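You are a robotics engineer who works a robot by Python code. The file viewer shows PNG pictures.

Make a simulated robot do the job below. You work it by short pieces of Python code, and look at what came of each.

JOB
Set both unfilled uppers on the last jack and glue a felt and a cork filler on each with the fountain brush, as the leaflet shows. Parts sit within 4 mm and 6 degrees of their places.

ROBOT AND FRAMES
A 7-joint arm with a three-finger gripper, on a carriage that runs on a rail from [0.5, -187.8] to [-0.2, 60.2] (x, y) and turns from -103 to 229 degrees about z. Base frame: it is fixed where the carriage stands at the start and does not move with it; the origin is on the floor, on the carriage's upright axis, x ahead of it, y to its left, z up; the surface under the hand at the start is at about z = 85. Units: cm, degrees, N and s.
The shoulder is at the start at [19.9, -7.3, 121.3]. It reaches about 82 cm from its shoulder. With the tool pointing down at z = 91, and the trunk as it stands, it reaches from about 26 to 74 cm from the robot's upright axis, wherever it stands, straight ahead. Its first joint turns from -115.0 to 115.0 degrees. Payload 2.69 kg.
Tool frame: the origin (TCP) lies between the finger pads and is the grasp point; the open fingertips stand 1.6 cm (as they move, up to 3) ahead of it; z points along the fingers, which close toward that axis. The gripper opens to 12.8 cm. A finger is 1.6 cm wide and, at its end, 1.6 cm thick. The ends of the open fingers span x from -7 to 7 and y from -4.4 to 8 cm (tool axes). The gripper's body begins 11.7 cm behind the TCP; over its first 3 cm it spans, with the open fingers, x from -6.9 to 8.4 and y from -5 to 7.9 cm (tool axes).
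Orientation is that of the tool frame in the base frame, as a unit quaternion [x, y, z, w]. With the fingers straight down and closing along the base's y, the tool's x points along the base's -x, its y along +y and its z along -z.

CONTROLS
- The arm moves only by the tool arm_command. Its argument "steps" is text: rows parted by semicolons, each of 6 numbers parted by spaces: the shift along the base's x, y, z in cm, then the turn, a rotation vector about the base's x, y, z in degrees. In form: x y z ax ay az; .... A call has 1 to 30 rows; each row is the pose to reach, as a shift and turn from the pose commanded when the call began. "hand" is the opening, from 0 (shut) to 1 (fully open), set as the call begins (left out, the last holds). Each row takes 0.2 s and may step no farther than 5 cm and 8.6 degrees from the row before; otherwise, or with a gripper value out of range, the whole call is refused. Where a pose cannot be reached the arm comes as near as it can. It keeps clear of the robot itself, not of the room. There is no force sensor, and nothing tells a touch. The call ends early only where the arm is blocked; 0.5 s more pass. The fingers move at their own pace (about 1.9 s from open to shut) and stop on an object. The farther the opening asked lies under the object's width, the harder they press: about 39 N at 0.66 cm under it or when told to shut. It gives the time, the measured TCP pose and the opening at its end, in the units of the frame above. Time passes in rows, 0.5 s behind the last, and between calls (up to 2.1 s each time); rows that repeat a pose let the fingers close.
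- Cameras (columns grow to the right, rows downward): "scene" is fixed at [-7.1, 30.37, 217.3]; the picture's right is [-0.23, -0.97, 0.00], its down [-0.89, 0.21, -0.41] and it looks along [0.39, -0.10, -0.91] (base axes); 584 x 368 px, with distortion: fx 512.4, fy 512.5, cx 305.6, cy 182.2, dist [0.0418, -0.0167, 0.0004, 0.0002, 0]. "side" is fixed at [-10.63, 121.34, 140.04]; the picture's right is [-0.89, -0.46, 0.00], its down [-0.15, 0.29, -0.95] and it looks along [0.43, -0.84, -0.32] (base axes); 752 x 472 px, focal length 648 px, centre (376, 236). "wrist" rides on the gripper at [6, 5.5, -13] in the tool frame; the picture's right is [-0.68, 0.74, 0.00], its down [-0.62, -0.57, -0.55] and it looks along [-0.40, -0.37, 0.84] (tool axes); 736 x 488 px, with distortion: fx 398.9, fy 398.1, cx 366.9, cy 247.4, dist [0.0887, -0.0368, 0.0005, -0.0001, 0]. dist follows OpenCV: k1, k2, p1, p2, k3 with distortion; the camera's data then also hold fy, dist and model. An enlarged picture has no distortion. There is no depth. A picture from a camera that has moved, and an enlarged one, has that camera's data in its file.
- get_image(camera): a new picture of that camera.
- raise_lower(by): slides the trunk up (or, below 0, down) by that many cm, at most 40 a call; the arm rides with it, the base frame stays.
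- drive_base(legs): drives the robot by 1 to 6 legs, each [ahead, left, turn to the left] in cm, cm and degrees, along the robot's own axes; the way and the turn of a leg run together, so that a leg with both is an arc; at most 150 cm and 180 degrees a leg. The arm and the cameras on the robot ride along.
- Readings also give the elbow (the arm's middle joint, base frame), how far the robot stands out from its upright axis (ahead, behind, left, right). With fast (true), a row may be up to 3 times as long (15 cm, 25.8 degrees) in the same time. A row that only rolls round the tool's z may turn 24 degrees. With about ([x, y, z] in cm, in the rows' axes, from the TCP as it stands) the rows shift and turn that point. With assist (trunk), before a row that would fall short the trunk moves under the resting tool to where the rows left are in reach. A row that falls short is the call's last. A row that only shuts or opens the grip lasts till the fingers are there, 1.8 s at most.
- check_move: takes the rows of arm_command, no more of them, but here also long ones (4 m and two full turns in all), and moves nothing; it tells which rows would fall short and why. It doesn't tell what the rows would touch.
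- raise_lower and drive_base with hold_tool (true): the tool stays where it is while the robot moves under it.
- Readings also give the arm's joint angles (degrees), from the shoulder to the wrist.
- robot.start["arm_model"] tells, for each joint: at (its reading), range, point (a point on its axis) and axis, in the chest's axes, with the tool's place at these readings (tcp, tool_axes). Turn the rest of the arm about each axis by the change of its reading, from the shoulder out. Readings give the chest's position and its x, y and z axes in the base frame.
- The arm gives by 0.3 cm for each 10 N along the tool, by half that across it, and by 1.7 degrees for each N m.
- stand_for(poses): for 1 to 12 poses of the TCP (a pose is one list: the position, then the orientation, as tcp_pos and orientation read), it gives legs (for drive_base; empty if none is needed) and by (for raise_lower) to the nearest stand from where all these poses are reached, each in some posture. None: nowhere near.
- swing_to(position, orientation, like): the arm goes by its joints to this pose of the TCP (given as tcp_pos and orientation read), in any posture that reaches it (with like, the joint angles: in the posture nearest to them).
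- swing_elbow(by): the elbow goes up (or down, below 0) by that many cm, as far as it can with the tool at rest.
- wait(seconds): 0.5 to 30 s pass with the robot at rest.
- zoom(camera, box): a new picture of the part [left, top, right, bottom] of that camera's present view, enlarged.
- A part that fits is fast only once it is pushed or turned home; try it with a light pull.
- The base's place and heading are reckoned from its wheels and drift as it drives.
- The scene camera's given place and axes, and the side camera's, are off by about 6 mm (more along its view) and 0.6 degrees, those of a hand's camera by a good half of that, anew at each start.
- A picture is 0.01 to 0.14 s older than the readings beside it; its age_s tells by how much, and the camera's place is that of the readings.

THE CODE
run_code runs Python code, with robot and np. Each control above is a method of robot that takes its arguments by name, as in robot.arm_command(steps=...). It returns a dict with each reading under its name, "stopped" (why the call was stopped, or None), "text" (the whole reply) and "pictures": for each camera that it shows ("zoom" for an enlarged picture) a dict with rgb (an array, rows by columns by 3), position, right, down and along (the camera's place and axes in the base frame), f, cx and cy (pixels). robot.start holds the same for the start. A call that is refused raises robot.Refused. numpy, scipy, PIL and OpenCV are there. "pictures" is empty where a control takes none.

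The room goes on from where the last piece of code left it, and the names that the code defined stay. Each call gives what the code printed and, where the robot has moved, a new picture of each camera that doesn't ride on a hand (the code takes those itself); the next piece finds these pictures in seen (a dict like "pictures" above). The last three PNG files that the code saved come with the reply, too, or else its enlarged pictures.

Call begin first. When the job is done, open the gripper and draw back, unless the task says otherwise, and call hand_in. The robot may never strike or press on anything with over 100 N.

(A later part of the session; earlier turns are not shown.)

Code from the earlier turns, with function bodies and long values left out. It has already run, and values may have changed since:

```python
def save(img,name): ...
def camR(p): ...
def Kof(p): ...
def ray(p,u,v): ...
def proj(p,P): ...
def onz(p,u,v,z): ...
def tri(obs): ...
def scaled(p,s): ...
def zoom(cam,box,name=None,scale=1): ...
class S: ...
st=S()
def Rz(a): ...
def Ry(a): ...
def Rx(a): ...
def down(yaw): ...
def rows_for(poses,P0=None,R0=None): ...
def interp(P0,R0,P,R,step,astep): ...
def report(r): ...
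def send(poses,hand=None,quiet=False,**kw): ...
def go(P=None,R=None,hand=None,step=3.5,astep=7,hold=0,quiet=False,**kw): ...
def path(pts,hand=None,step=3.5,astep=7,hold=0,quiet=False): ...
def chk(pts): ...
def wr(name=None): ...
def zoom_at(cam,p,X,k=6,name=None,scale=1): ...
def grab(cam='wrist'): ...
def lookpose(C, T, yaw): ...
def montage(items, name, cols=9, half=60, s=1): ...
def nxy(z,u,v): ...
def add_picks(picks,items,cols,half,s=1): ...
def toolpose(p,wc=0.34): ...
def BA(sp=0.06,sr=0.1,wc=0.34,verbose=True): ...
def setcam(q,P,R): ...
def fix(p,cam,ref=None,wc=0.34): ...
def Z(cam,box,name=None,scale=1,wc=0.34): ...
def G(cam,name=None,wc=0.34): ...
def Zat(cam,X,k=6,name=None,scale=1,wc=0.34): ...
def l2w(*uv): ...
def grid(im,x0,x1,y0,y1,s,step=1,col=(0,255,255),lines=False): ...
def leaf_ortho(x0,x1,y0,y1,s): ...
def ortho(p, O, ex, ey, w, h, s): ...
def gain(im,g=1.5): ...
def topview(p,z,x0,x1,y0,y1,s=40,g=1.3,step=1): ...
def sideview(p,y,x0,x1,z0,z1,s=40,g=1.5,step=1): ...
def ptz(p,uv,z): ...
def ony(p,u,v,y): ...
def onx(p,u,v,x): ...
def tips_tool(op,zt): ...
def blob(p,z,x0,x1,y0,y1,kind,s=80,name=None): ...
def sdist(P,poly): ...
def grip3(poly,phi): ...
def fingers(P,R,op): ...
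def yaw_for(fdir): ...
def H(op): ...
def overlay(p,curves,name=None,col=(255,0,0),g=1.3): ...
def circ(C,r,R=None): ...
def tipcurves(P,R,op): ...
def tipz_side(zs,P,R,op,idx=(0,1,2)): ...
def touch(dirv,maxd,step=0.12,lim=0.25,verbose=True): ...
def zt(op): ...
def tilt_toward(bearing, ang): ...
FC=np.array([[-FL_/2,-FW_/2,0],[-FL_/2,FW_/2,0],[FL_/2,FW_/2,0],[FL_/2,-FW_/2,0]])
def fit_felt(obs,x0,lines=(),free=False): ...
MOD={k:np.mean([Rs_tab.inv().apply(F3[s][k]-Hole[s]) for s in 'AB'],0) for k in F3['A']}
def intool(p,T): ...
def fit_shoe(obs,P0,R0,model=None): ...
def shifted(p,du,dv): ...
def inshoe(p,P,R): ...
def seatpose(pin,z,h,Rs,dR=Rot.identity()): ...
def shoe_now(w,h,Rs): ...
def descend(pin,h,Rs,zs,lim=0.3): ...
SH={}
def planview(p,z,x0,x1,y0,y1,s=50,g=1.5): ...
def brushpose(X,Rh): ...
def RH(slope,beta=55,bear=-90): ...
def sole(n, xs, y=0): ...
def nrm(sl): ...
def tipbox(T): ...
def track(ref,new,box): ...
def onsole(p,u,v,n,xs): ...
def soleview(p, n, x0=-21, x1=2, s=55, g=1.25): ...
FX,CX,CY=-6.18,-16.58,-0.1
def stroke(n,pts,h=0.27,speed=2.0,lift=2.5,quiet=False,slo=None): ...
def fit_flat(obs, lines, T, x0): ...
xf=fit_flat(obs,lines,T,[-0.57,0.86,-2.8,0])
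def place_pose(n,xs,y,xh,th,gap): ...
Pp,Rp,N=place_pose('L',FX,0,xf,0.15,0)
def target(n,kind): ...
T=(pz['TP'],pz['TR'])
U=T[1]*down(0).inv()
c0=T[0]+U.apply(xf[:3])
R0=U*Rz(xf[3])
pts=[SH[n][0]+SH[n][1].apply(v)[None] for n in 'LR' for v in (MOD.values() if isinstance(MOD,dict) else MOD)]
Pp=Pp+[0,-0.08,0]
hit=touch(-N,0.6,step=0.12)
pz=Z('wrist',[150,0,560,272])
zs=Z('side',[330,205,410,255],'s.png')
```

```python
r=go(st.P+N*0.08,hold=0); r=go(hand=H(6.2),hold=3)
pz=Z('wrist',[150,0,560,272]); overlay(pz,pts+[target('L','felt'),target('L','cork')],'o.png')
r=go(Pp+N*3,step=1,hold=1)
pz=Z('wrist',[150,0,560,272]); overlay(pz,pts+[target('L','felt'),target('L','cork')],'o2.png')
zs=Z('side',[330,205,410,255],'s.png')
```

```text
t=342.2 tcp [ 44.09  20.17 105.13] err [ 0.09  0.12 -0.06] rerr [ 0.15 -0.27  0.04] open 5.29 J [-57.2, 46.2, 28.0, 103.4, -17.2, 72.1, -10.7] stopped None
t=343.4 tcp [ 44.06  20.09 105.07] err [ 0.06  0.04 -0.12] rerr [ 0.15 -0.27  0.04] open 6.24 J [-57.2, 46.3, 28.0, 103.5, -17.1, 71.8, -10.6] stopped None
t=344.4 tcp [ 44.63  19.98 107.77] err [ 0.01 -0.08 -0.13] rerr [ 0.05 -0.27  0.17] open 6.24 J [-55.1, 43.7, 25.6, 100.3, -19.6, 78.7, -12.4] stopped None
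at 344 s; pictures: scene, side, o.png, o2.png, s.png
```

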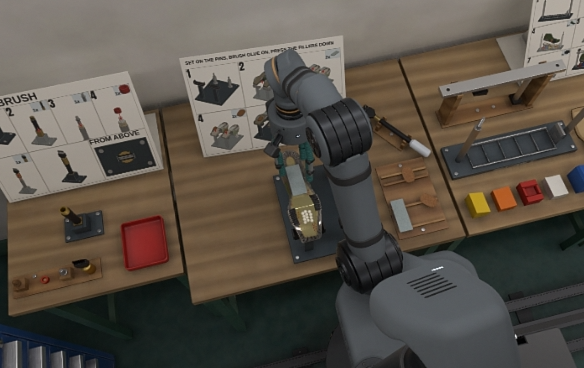

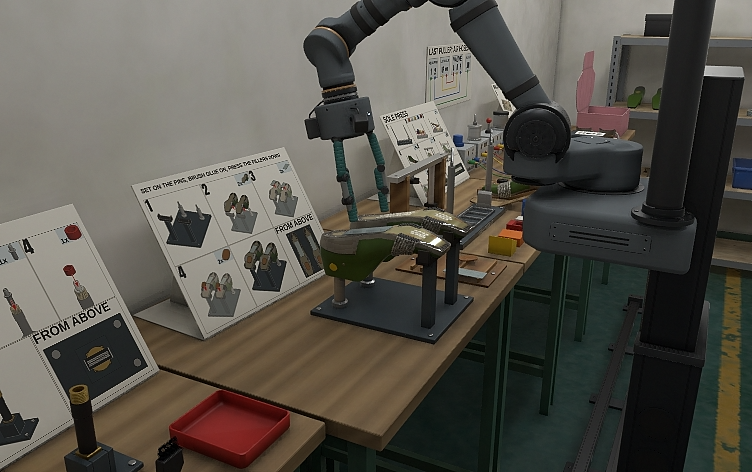

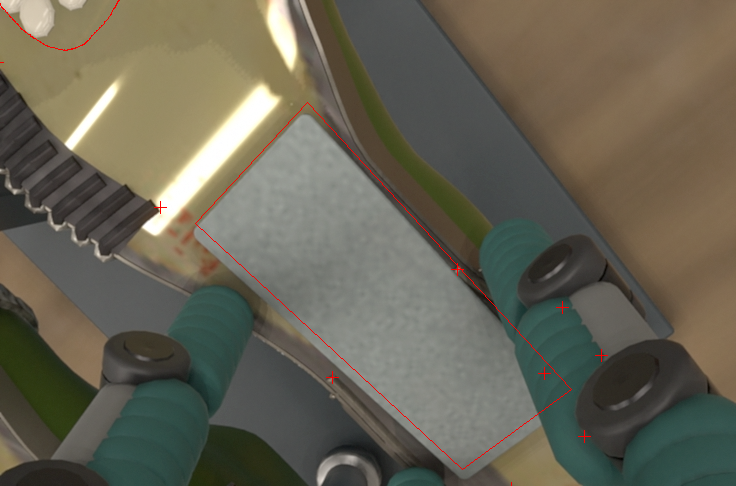

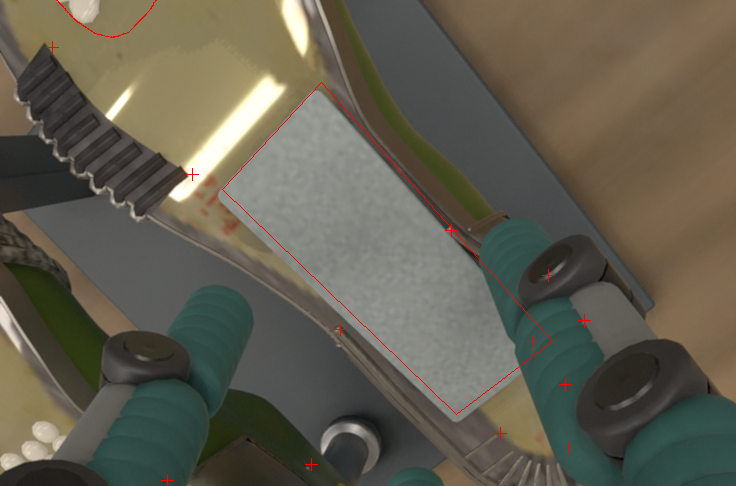

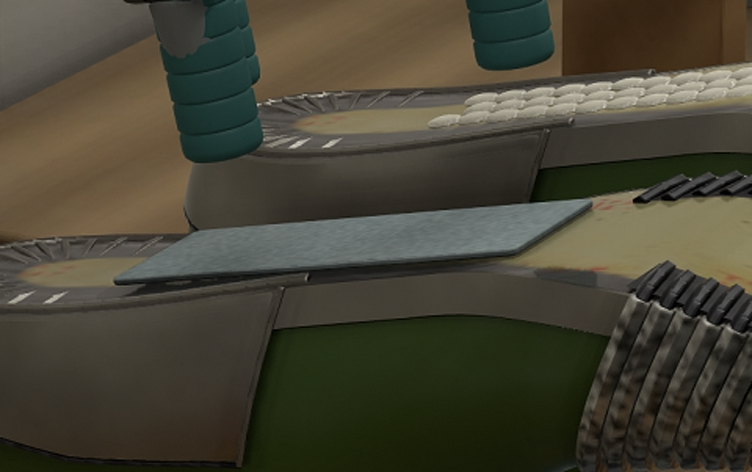

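```python
def press_pose(n,xs,y,h,yaw,op):
    X,sl=sole(n,xs,y); Rf=Rz(0.6)*Ry(sl); N=Rf.apply([0,0,1]); return X+N*(h+zt(op)), Rf*down(yaw), N
Pq,Rq,N=press_pose('L',FX,-0.25,0.29,0,0.6)
r=go(Pq+N*2.5,Rq,hand=H(0.6),hold=8)
r=go(Pq+N*0.4,step=0.8,hold=1)
hit=touch(-N,0.9,step=0.12); d0=(st.P-Pq)@N; print(hit,d0)
pz=Z('wrist',[150,0,560,272]); overlay(pz,pts+[target('L','felt'),target('L','cork')],'o.png')
zs=Z('side',[330,205,410,255],'s.png')
```

```text
t=346.2 tcp [ 44.04  20.89 107.61] err [ 0.01  0.12 -0.01] rerr [ 0.08 -0.16  0.08] open 0.55 J [-56.2, 43.8, 25.4, 101.3, -19.0, 77.7, -11.5] stopped None
t=347.2 tcp [ 43.5   20.8  105.45] err [-0.06  0.03 -0.12] rerr [-0.06 -0.16 -0.13] open 0.55 J [-57.4, 45.2, 27.1, 104.0, -17.1, 72.3, -10.1] stopped None
cmd [ 43.53  20.77 105.45] read [ 43.57  20.87 105.34] lag -0.10 moved 0.15 [ 0.18 -0.27 -0.04] 0.55
cmd [ 43.5   20.77 105.34] read [ 43.58  20.67 105.32] lag 0.00 moved 0.20 [ 0.18 -0.27 -0.04] 0.55
cmd [ 43.48  20.77 105.22] read [ 43.43  20.85 105.12] lag -0.11 moved 0.31 [ 0.07 -0.27 -0.03] 0.55
cmd [ 43.45  20.77 105.1 ] read [ 43.42  20.85 105.11] lag 0.00 moved 0.01 [ 0.07 -0.27 -0.03] 0.5
True -0.07999999999999416
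at 349 s; pictures: scene, side, o.png, s.png
```

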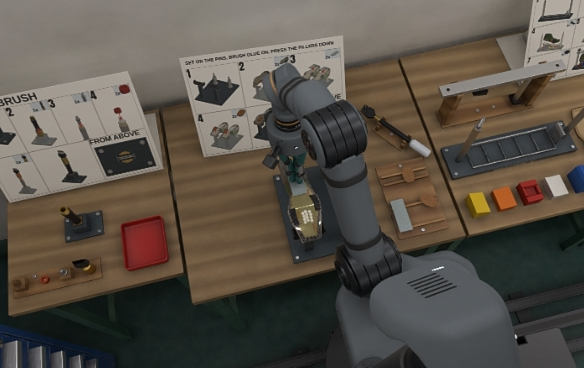

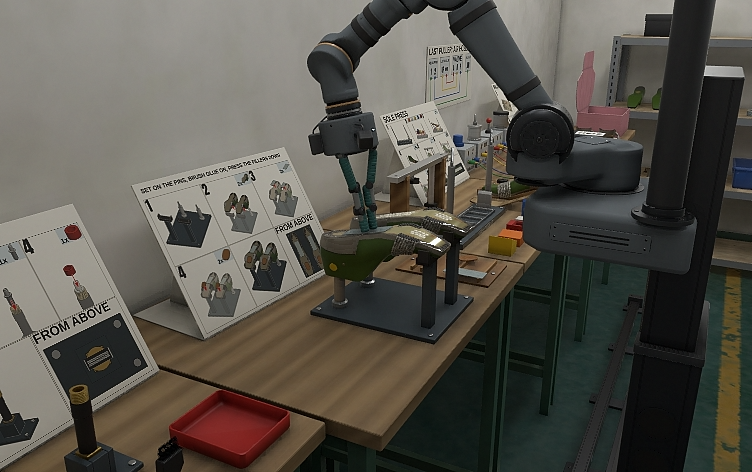

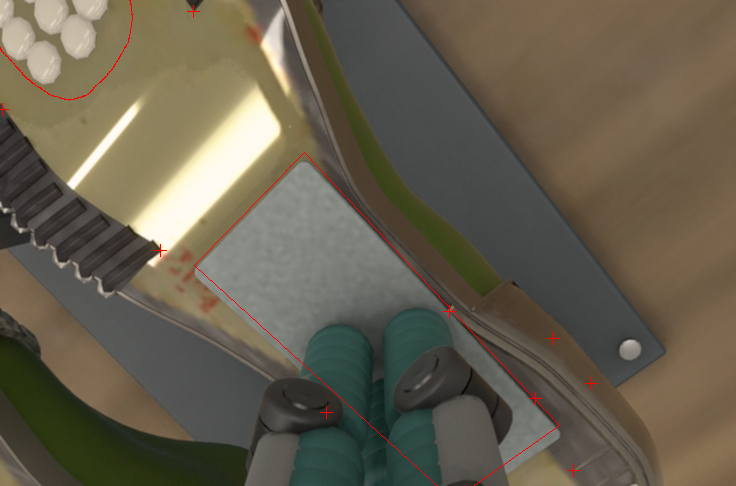

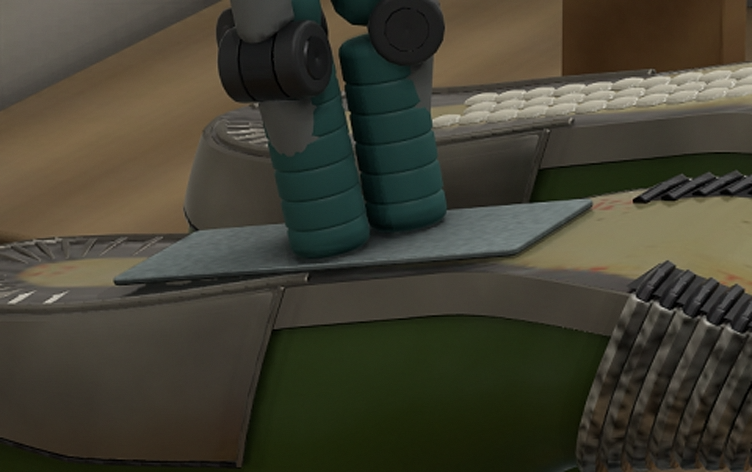

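```python
r=go(Pq-N*0.3,step=0.15,hold=1); r=go(Pq-N*0.55,step=0.15,hold=8)
pz=Z('wrist',[150,0,560,272]); overlay(pz,pts+[target('L','felt'),target('L','cork')],'o.png')
zs=Z('side',[330,205,410,255],'s.png')
r=go(Pq+N*1.0,step=0.4,hold=0)
```

```text
t=349.5 tcp [ 43.39  20.83 105.09] err [-0.01  0.06  0.2 ] rerr [ 0.17 -0.27 -0.16] open 0.39 J [-57.6, 45.4, 27.4, 104.5, -16.7, 71.3, -9.8] stopped None
t=351.6 tcp [ 43.38  20.84 105.07] err [0.03 0.07 0.43] rerr [ 0.17 -0.38 -0.16] open 0.39 J [-57.7, 45.5, 27.4, 104.6, -16.6, 71.1, -9.7] stopped None
t=352.7 tcp [ 43.68  20.74 106.06] err [-0.01 -0.03 -0.1 ] rerr [ 0.07 -0.38 -0.03] open 0.52 J [-56.8, 44.4, 26.5, 103.3, -17.6, 73.7, -10.4] stopped None
at 353 s; pictures: scene, side, o.png, s.png
```

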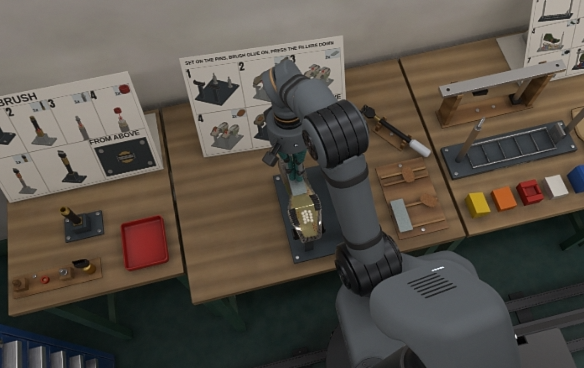

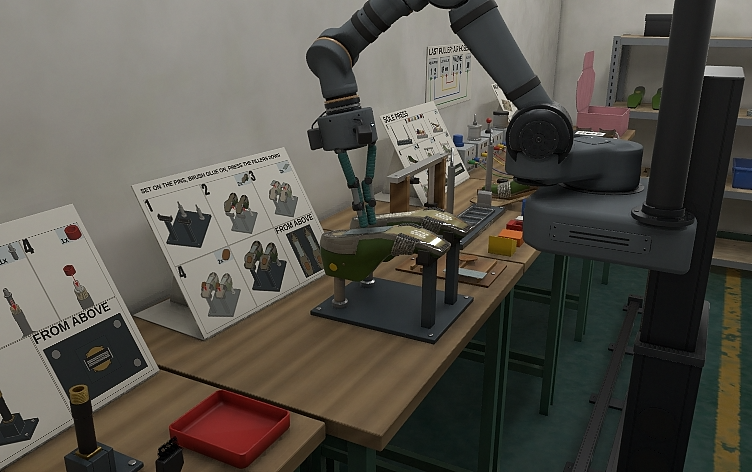

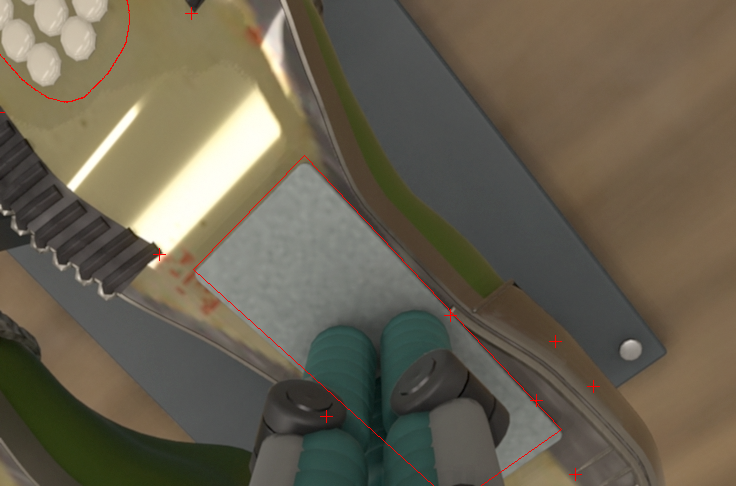

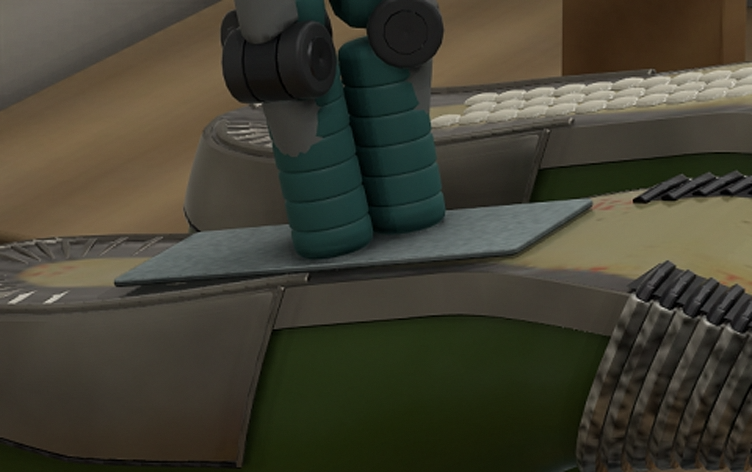

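```python
def press(n,xs,y,h,yaw=0,op=0.6,over=0.5,hold=6,up=1.0):
    Pq,Rq,N=press_pose(n,xs,y,h,yaw,op)
    r=path([(Pq+N*1.0,Rq),(Pq+N*0.3,Rq)],step=1.5,hold=1,quiet=True)
    r=go(Pq-N*over,step=0.15,hold=hold); P=np.array(r['tcp_pos']); print('  pressed: height over model %.2f, lag %.2f'%((P-Pq)@N+h,(P-st.P)@N))
    r=go(Pq+N*up,step=0.5,quiet=True)
press('L',-3.9,-0.25,0.25); zs=Z('side',[330,205,410,255],'s.png')
press('L',-8.5,-0.25,0.25,up=3); zs=Z('side',[330,205,410,255],'s2.png')
pz=Z('wrist',[150,60,560,332]); overlay(pz,pts+[target('L','felt'),target('L','cork')],'o.png')
```

```text
t=356.2 tcp [ 45.79  20.82 104.56] err [0.16 0.03 0.42] rerr [ 0.06 -0.04 -0.03] open 0.27 J [-54.9, 42.5, 31.1, 99.4, -17.4, 73.1, -10.2] stopped None
  pressed: height over model 0.19, lag 0.44
t=361.4 tcp [ 41.26  20.83 105.55] err [0.23 0.09 0.37] rerr [ 0.28 -0.27 -0.17] open 0.24 J [-58.6, 45.9, 23.5, 110.1, -15.8, 69.0, -8.8] stopped None
  pressed: height over model 0.17, lag 0.42
at 363 s; pictures: scene, side, s.png, s2.png, o.png
```

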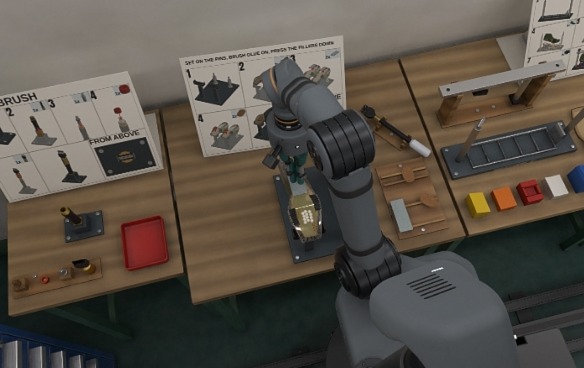

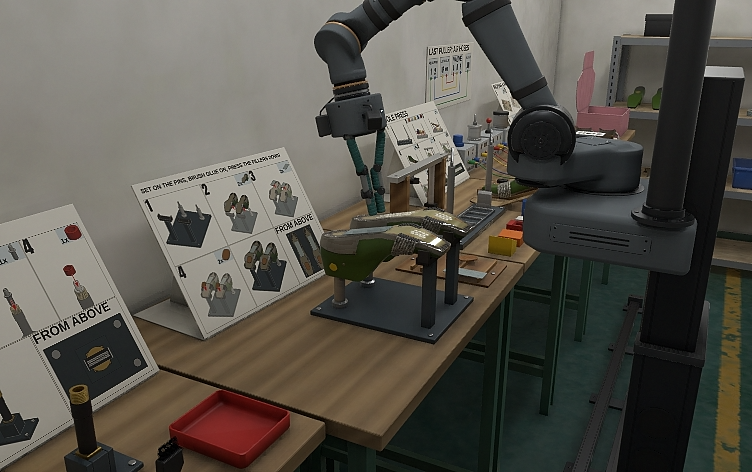

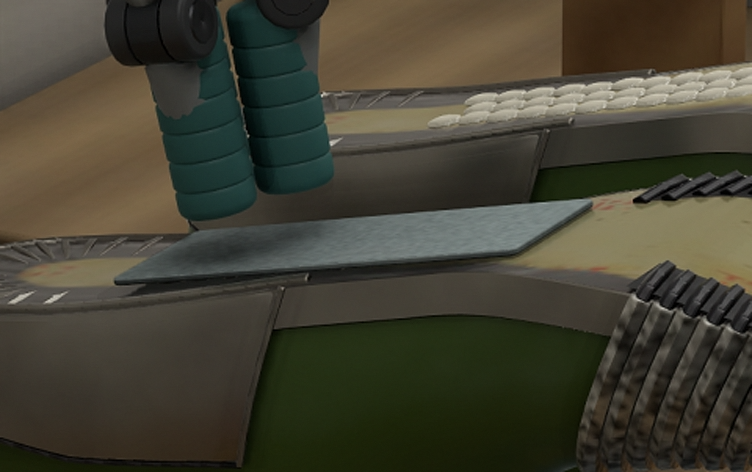

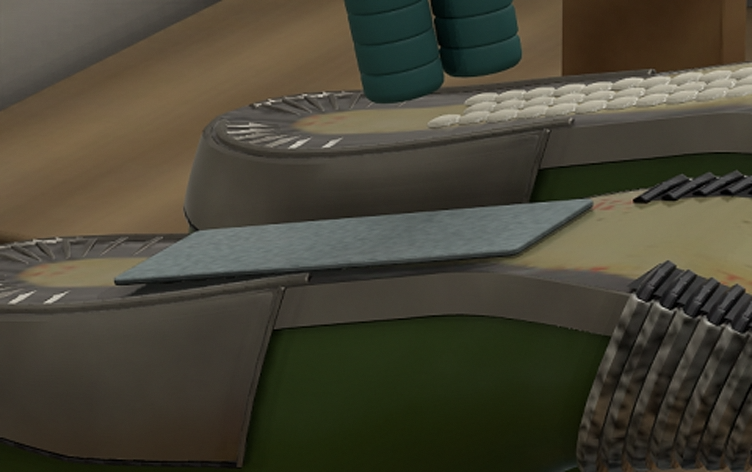

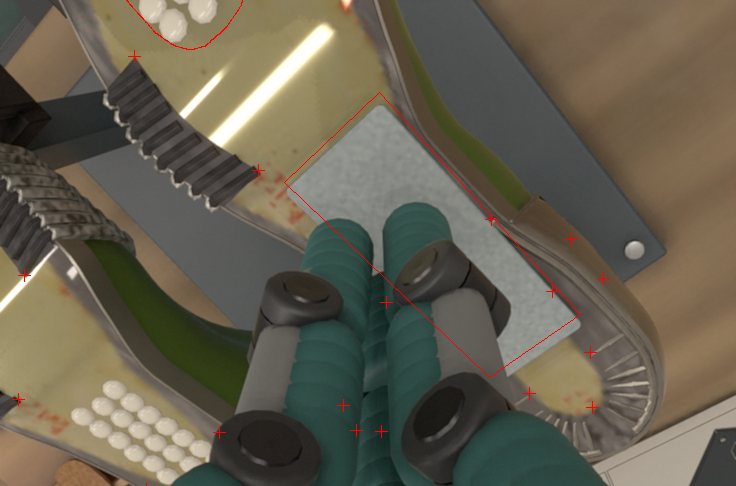

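```python
Pk=np.array([33.6,-6.35,89.66]); Rk=down(0)
pl=[((43,18,111),st.R),((43,-6.35,111),Rk),((42,-6.35,95),Rk),(Pk+[0,0,3],Rk),(Pk+[0,0,1.5],Rk)]
chk(pl+[(Pk,Rk)])
r=path(pl,hand=H(6.3),step=3.5,hold=2)
pz=Z('wrist',[230,40,500,300],'wz.png',1)
cf=np.array([32.68,-5.45,86.85])
overlay(pz,[cf+FC[[0,1,2,3,0]]]+tipcurves(Pk,Rk,6.3),'o.png')
```

```text
every row is in reach
t=367.6 tcp [33.64 -6.27 91.08] err [ 0.04  0.08 -0.08] rerr [0.   0.   0.34] open 6.32 J [-40.1, 86.4, 29.6, 145.9, -1.4, 5.1, -47.8] stopped None
at 368 s; pictures: scene, side, wz.png, o.png
```

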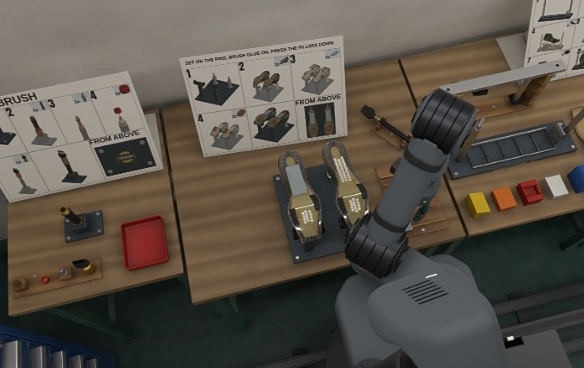

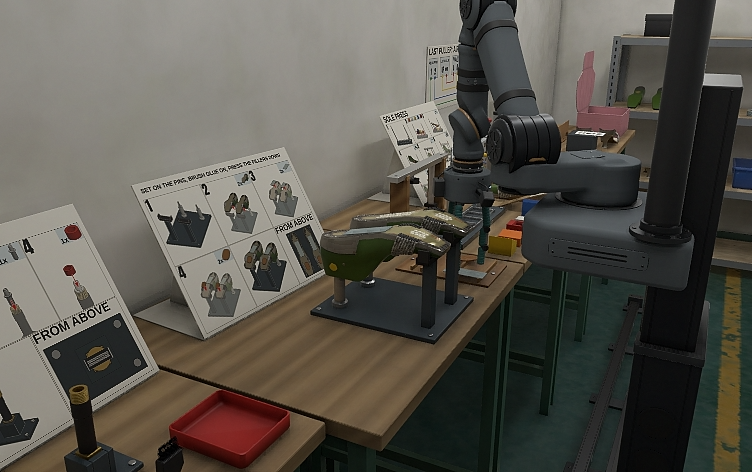

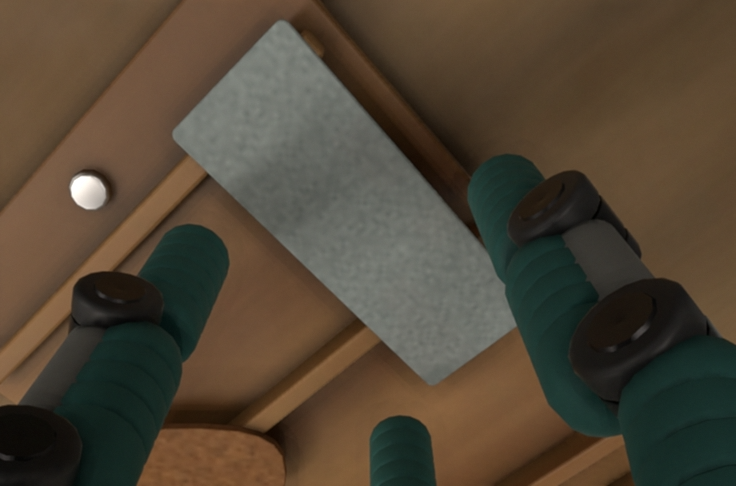

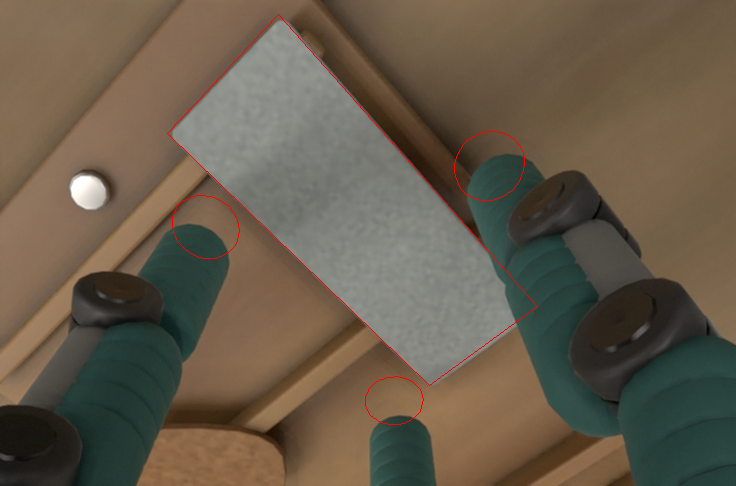

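```python
r=go(Pk,step=0.5,hold=2); r=go(hand=H(4.95),hold=4)
pz0=Z('wrist',[230,40,500,300],'wz0.png',1)
r=go(Pk+[0,0,1.5],step=0.5); r=path([(Pk+[1,0,3.2],Rk),((42,-6.35,96),Rk)],step=2,hold=1)
pz=Z('wrist',[230,40,500,300],'wz.png',1)
```

```text
t=368.7 tcp [33.61 -6.26 89.5 ] err [ 0.01  0.09 -0.16] rerr [0.   0.   0.34] open 6.32 J [-40.7, 87.1, 33.4, 145.3, -0.7, 1.4, -46.7] stopped None
t=370.3 tcp [33.63 -6.27 89.5 ] err [ 0.03  0.08 -0.16] rerr [ 0.    0.   -0.11] open 5.33 J [-40.7, 87.1, 33.4, 145.3, -0.5, 1.4, -46.5] stopped None
t=371.3 tcp [33.66 -6.34 91.08] err [ 0.06  0.01 -0.08] rerr [0. 0. 0.] open 5.33 J [-39.8, 86.2, 29.5, 146.0, -1.4, 5.2, -47.5] stopped None
t=373.0 tcp [42.02 -6.26 96.12] err [0.02 0.09 0.12] rerr [ 0.   -0.11 -0.11] open 5.33 J [-42.3, 76.9, 26.1, 126.4, -8.1, 31.7, -42.6] stopped None
at 373 s; pictures: scene, side, wz0.png, wz.png
```

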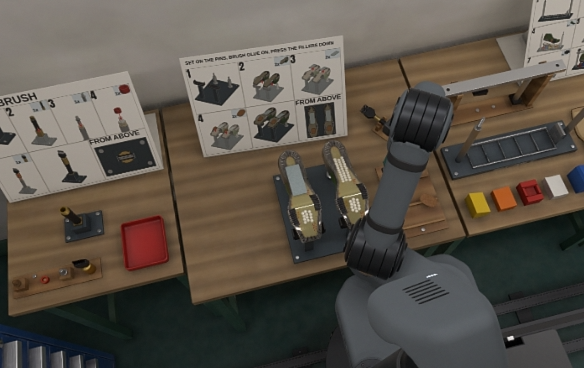

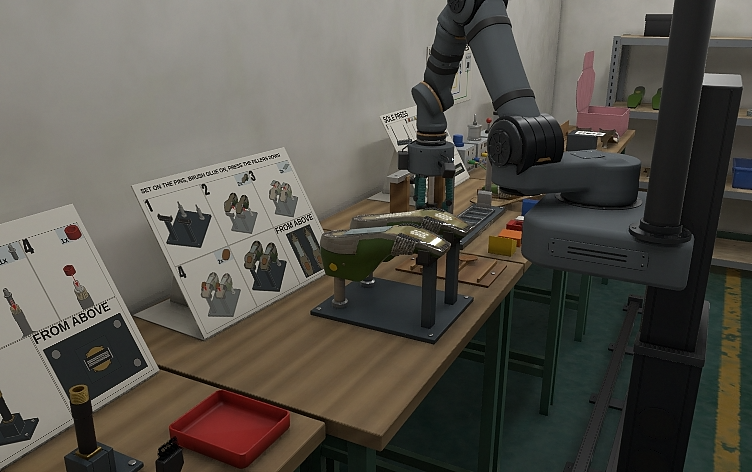

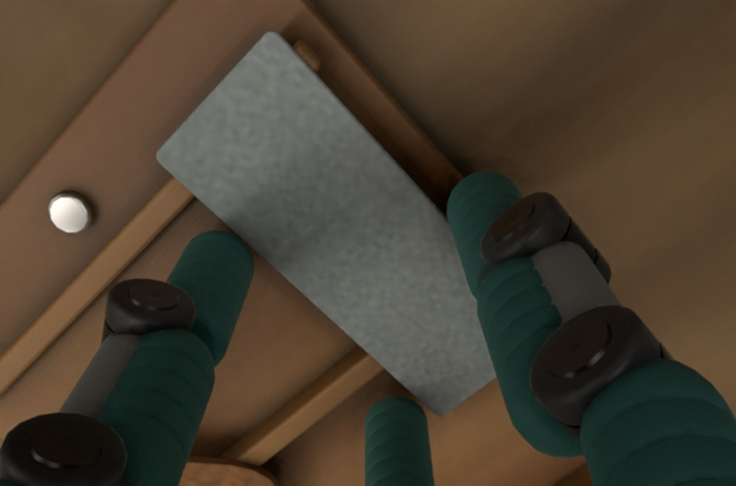

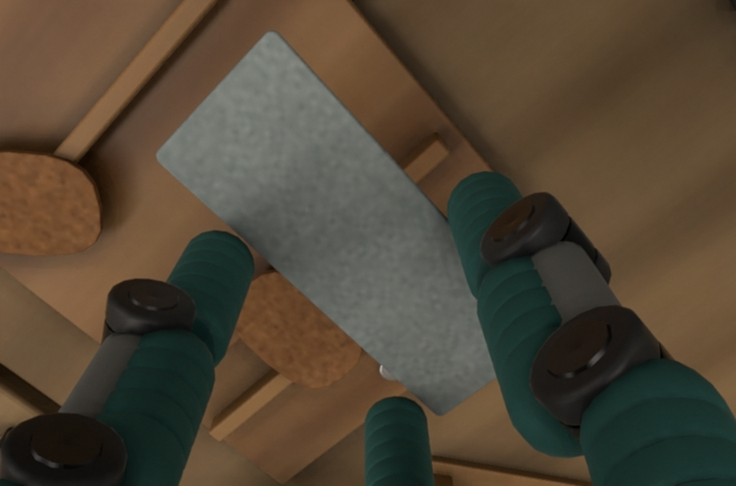

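```python
T=(pz['TP'],pz['TR'])
obs=[(pz,1,272,28),(pz,0,153,156),(pz,3,441,418)]
lines=[(pz,1,2,380,144),(pz,1,2,440,211),(pz,0,3,300,291),(pz,0,3,400,381),(pz,3,2,493,381)]
xf=fit_flat(obs,lines,T,[-0.92,0.86,-2.73,0])
Pp,Rp,N=place_pose('R',FX,0,xf,0.15,0); print(Pp)
pl=[((43,-6.35,110.5),Rk),((45,8.3,110.5),Rp),(Pp+N*3,Rp),(Pp+N*1.2,Rp)]
chk(pl+[(Pp-N*0.5,Rp)])
r=path(pl,step=3,astep=5,hold=2)
pz=Z('wrist',[150,0,560,272])
T=(pz['TP'],pz['TR']); U=T[1]*down(0).inv(); c0=T[0]+U.apply(xf[:3]); R0=U*Rz(xf[3])
overlay(pz,pts+[target('R','felt'),target('R','cork'),c0+R0.apply(FC[[0,1,2,3,0]])],'o.png')
zs=Z('side',[350,190,430,240],'s.png')
```

```text
res [-0.01 -0.02  0.02  0.03 -0.01  0.01 -0.01  0.02  0.01 -0.01  0.02  0.01] x [-0.91  0.92 -2.69  0.68]
[ 44.36   8.36 104.76]
every row is in reach
t=376.1 tcp [ 44.67   8.53 105.85] err [ 0.04  0.17 -0.08] rerr [-0.11 -0.04 -0.25] open 5.33 J [-46.6, 51.4, 20.9, 106.2, -23.1, 77.5, -25.8] stopped None
at 376 s; pictures: scene, side, o.png, s.png
```

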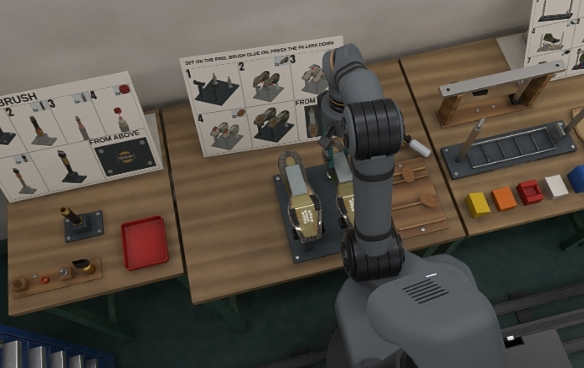

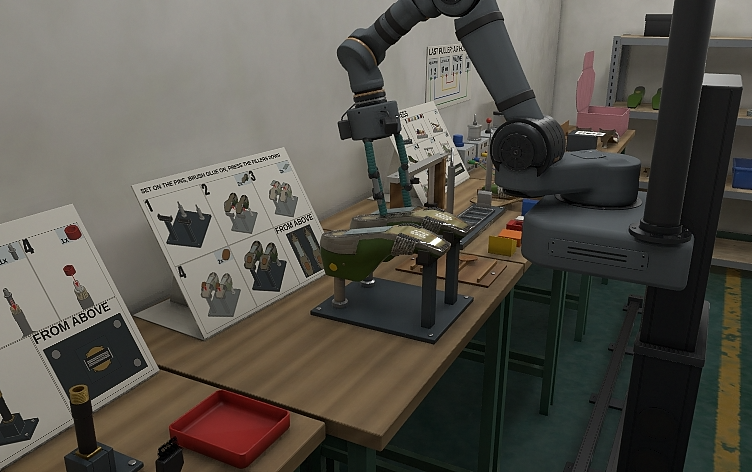

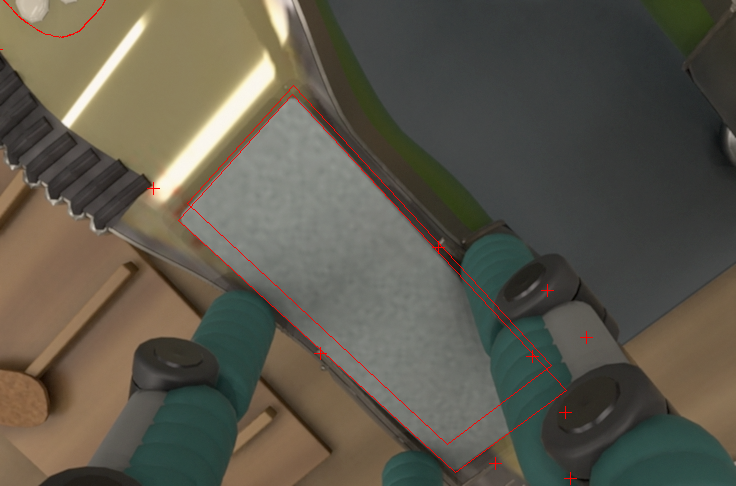

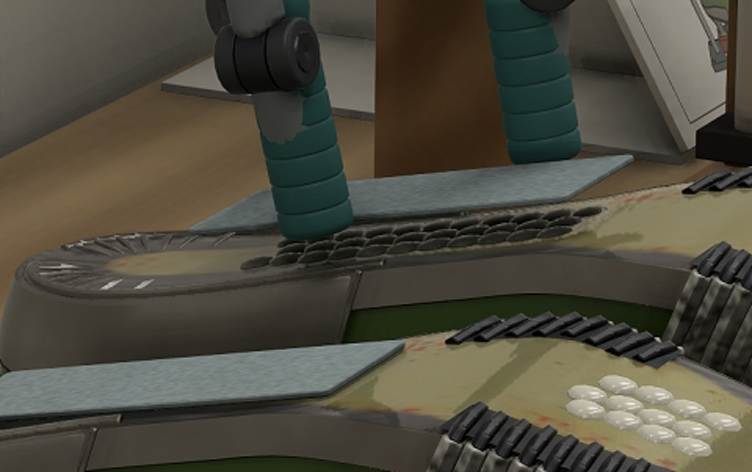

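```python
Pp=Pp+[-0.04,-0.08,0]
r=go(Pp+N*0.62,step=0.4,hold=1)
hit=touch(-N,0.6,step=0.12)
print(hit,(st.P-Pp)@N)
pz=Z('wrist',[150,0,560,272])
overlay(pz,pts+[target('R','felt'),target('R','cork')],'o.png')
zs=Z('side',[350,190,430,240],'s.png')
```

```text
t=376.8 tcp [ 44.52   8.26 105.28] err [ 0.06 -0.02 -0.09] rerr [-0.   -0.04 -0.27] open 5.33 J [-46.8, 52.0, 21.3, 107.2, -22.6, 75.9, -25.4] stopped None
cmd [ 44.43   8.28 105.25] read [ 44.54   8.41 105.12] lag -0.10 moved 0.22 [-0.11 -0.04 -0.25] 5.33
cmd [ 44.41   8.28 105.13] read [ 44.49   8.36 105.09] lag -0.02 moved 0.08 [-0.   -0.04 -0.27] 5.33
cmd [ 44.38   8.28 105.02] read [ 44.5    8.31 105.08] lag 0.09 moved 0.05 [-0.1  -0.04 -0.14] 5.33
cmd [ 44.35   8.28 104.9 ] read [ 44.49   8.31 105.07] lag 0.20 moved 0.01 [-0.1   0.07 -0.14] 5.33
True 0.14000000000000046
at 379 s; pictures: scene, side, o.png, s.png
```

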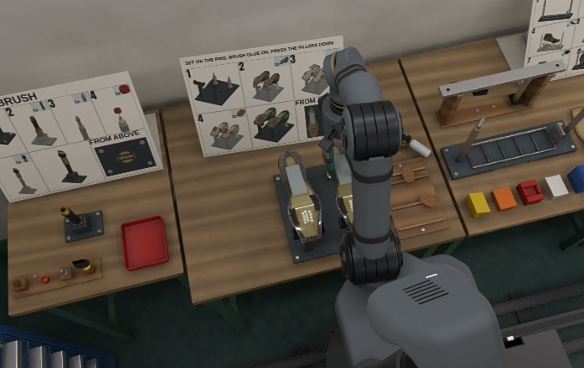

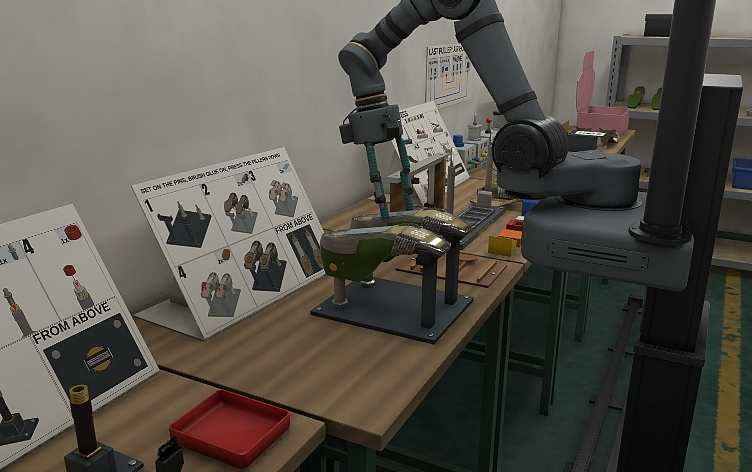

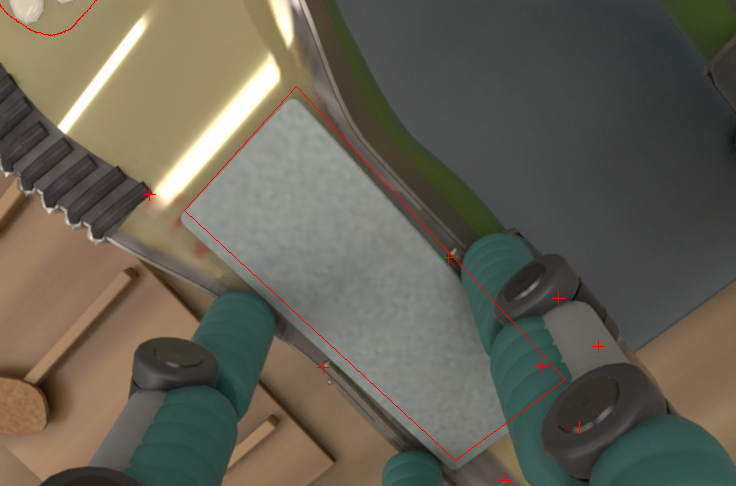

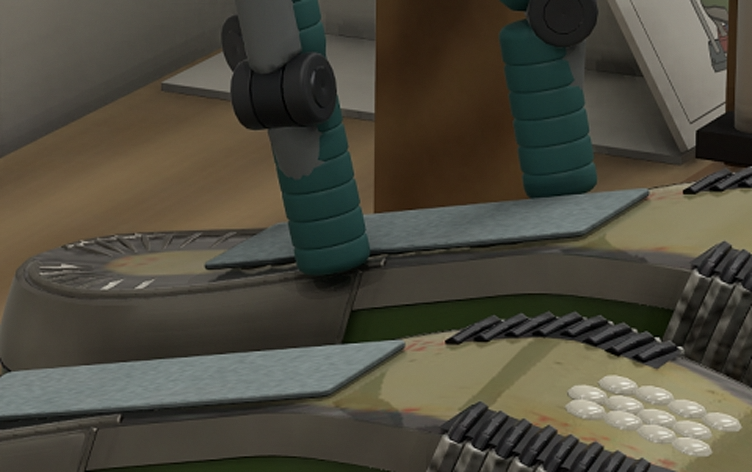

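```python
T=(pz['TP'],pz['TR']); U=T[1]*down(0).inv(); c0=T[0]+U.apply(xf[:3]); R0=U*Rz(xf[3])
X,sl=sole('R',FX,0); Rf=Rz(0.6)*Ry(sl)
print('felt rel target',Rf.inv().apply(c0-X),(Rf.inv()*R0).as_rotvec(degrees=True))
for k,(u,v) in {'s1':(151,194),'e2':(453,254),'e1':(328,368)}.items():
    Xf=SH['R'][0]+SH['R'][1].apply(MOD[k]); q=onz(pz,u,v,Xf[2]); print(k,q-Xf)
z2=Z('wrist',[200,80,440,240]); overlay(z2,pts+[target('R','felt')],'o.png')
```

```text
felt rel target [ 0.03 -0.09  0.41] [-0.03  0.04 -0.06]
s1 [0.02 0.04 0.  ]
e2 [0.01 0.11 0.  ]
e1 [0.08 0.07 0.  ]
at 379 s; pictures: o.png
```

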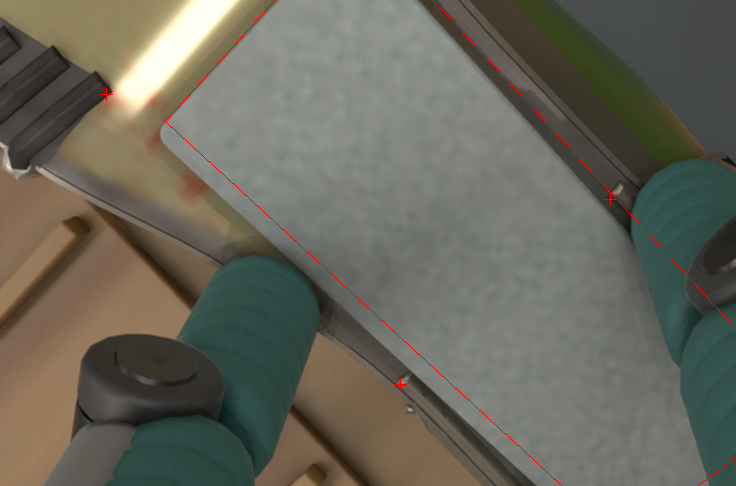

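```python
r=go(Pp+N*0.65,step=0.3); Pp=Pp+[-0.03,0.12,0]
r=go(Pp+N*0.65,hold=1); r=go(Pp+N*0.3,step=0.15,hold=2)
pz=Z('wrist',[150,0,560,272]); overlay(pz,pts+[target('R','felt'),target('R','cork')],'o.png')
r=go(hand=H(6.2),hold=3)
r=go(Pp+N*3,step=1,hold=1)
pz=Z('wrist',[150,0,560,272]); overlay(pz,pts+[target('R','felt'),target('R','cork')],'o2.png')
zs=Z('side',[350,190,430,240],'s.png')
```

```text
t=379.5 tcp [ 44.41   8.28 105.42] err [-0.06  0.    0.02] rerr [ 0.01 -0.27 -0.15] open 5.33 J [-48.9, 54.7, 21.7, 106.0, -23.1, 76.7, -26.3] stopped None
t=380.0 tcp [ 44.3    8.39 105.23] err [-0.14 -0.01 -0.17] rerr [-0.1  -0.16 -0.14] open 5.33 J [-49.1, 54.7, 21.7, 106.1, -23.1, 76.7, -26.2] stopped None
t=381.1 tcp [ 44.34   8.45 105.07] err [-0.02  0.05  0.02] rerr [ 0.01 -0.04 -0.15] open 5.33 J [-49.2, 54.8, 22.0, 106.4, -22.8, 76.0, -25.9] stopped None
t=382.3 tcp [ 44.31   8.57 104.99] err [-0.05  0.17 -0.06] rerr [ 0.01 -0.04 -0.15] open 6.23 J [-49.2, 54.8, 22.1, 106.4, -22.8, 75.9, -25.9] stopped None
t=383.3 tcp [ 45.08   8.47 107.64] err [ 0.12  0.07 -0.05] rerr [-0.   -0.16 -0.27] open 6.23 J [-47.0, 52.0, 19.9, 102.7, -25.2, 83.2, -28.1] stopped None
at 383 s; pictures: scene, side, o.png, o2.png, s.png
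```

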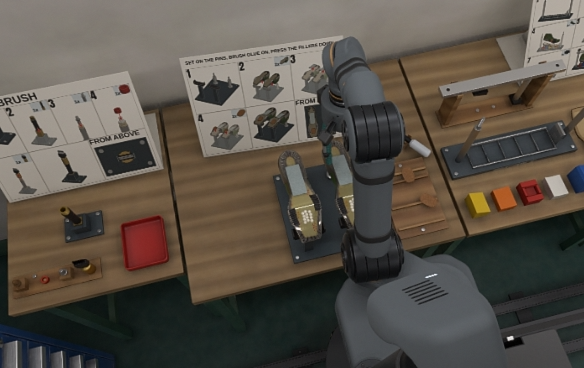

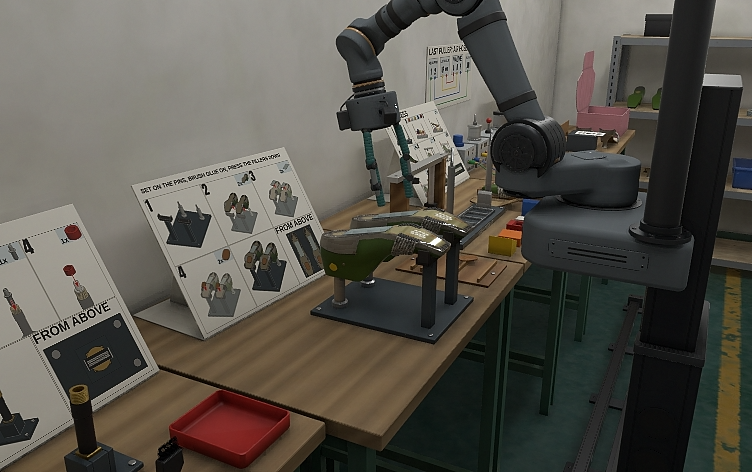

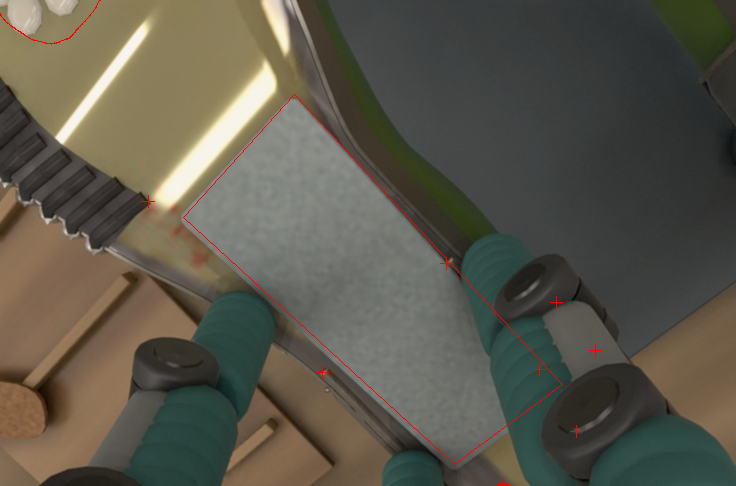

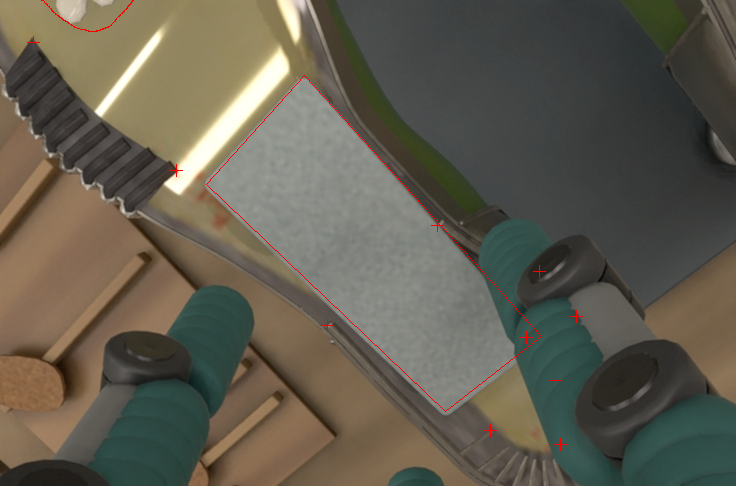

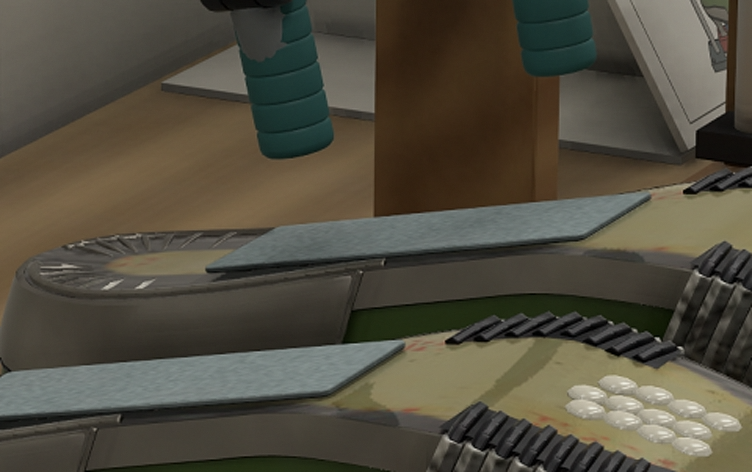

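```python
Pq,Rq,N=press_pose('R',FX,-0.2,0.29,0,0.6)
r=go(Pq+N*2.5,Rq,hand=H(0.6),hold=8)
press('R',FX,-0.2,0.29,over=0.55,hold=8)
press('R',-3.9,-0.2,0.25)
press('R',-8.5,-0.2,0.25,up=3)
zs=Z('side',[350,190,430,240],'s.png')
PL,RL=lookpose((40,15,134),(40,15,100),45); print(PL)
chk([(st.P+[0,0,4],st.R),(PL,RL)])
r=path([(st.P+[0,0,4],st.R),(PL,RL)],hand=H(12),hold=2)
pz=Z('wrist',[195,60,540,430],None,2)
save(np.vstack([soleview(pz,'L'),soleview(pz,'R')]),'sv.png')
```

```text
t=385.2 tcp [ 44.01   9.12 107.53] err [-0.07  0.04 -0.07] rerr [-0.16 -0.16 -0.01] open 0.53 J [-48.4, 52.5, 18.7, 104.8, -24.7, 81.9, -27.6] stopped None
t=389.0 tcp [ 43.35   9.23 105.04] err [-0.05  0.16  0.42] rerr [-0.05 -0.27 -0.02] open 0.5 J [-49.8, 54.6, 20.5, 108.7, -22.1, 74.8, -25.4] stopped None
  pressed: height over model 0.14, lag 0.40
t=393.9 tcp [ 45.71   9.2  104.5 ] err [0.03 0.1  0.38] rerr [-0.06 -0.27 -0.13] open 0.46 J [-47.7, 51.5, 24.2, 104.0, -22.4, 76.1, -25.0] stopped None
  pressed: height over model 0.13, lag 0.38
t=398.9 tcp [ 41.18   9.26 105.57] err [0.1  0.22 0.41] rerr [-0.03 -0.38  0.1 ] open 0.5 J [-50.2, 55.5, 16.2, 114.2, -21.7, 73.2, -25.5] stopped None
  pressed: height over model 0.17, lag 0.42
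[ 39.67  14.99 118.67]
every row is in reach
t=402.9 tcp [ 39.62  15.03 118.42] err [-0.05  0.04 -0.25] rerr [-0.1  -0.17 -0.08] open 12.02 J [-33.1, 21.7, 20.0, 84.9, -47.4, 137.9, -85.8] stopped None
at 403 s; pictures: scene, side, s.png, sv.png
```

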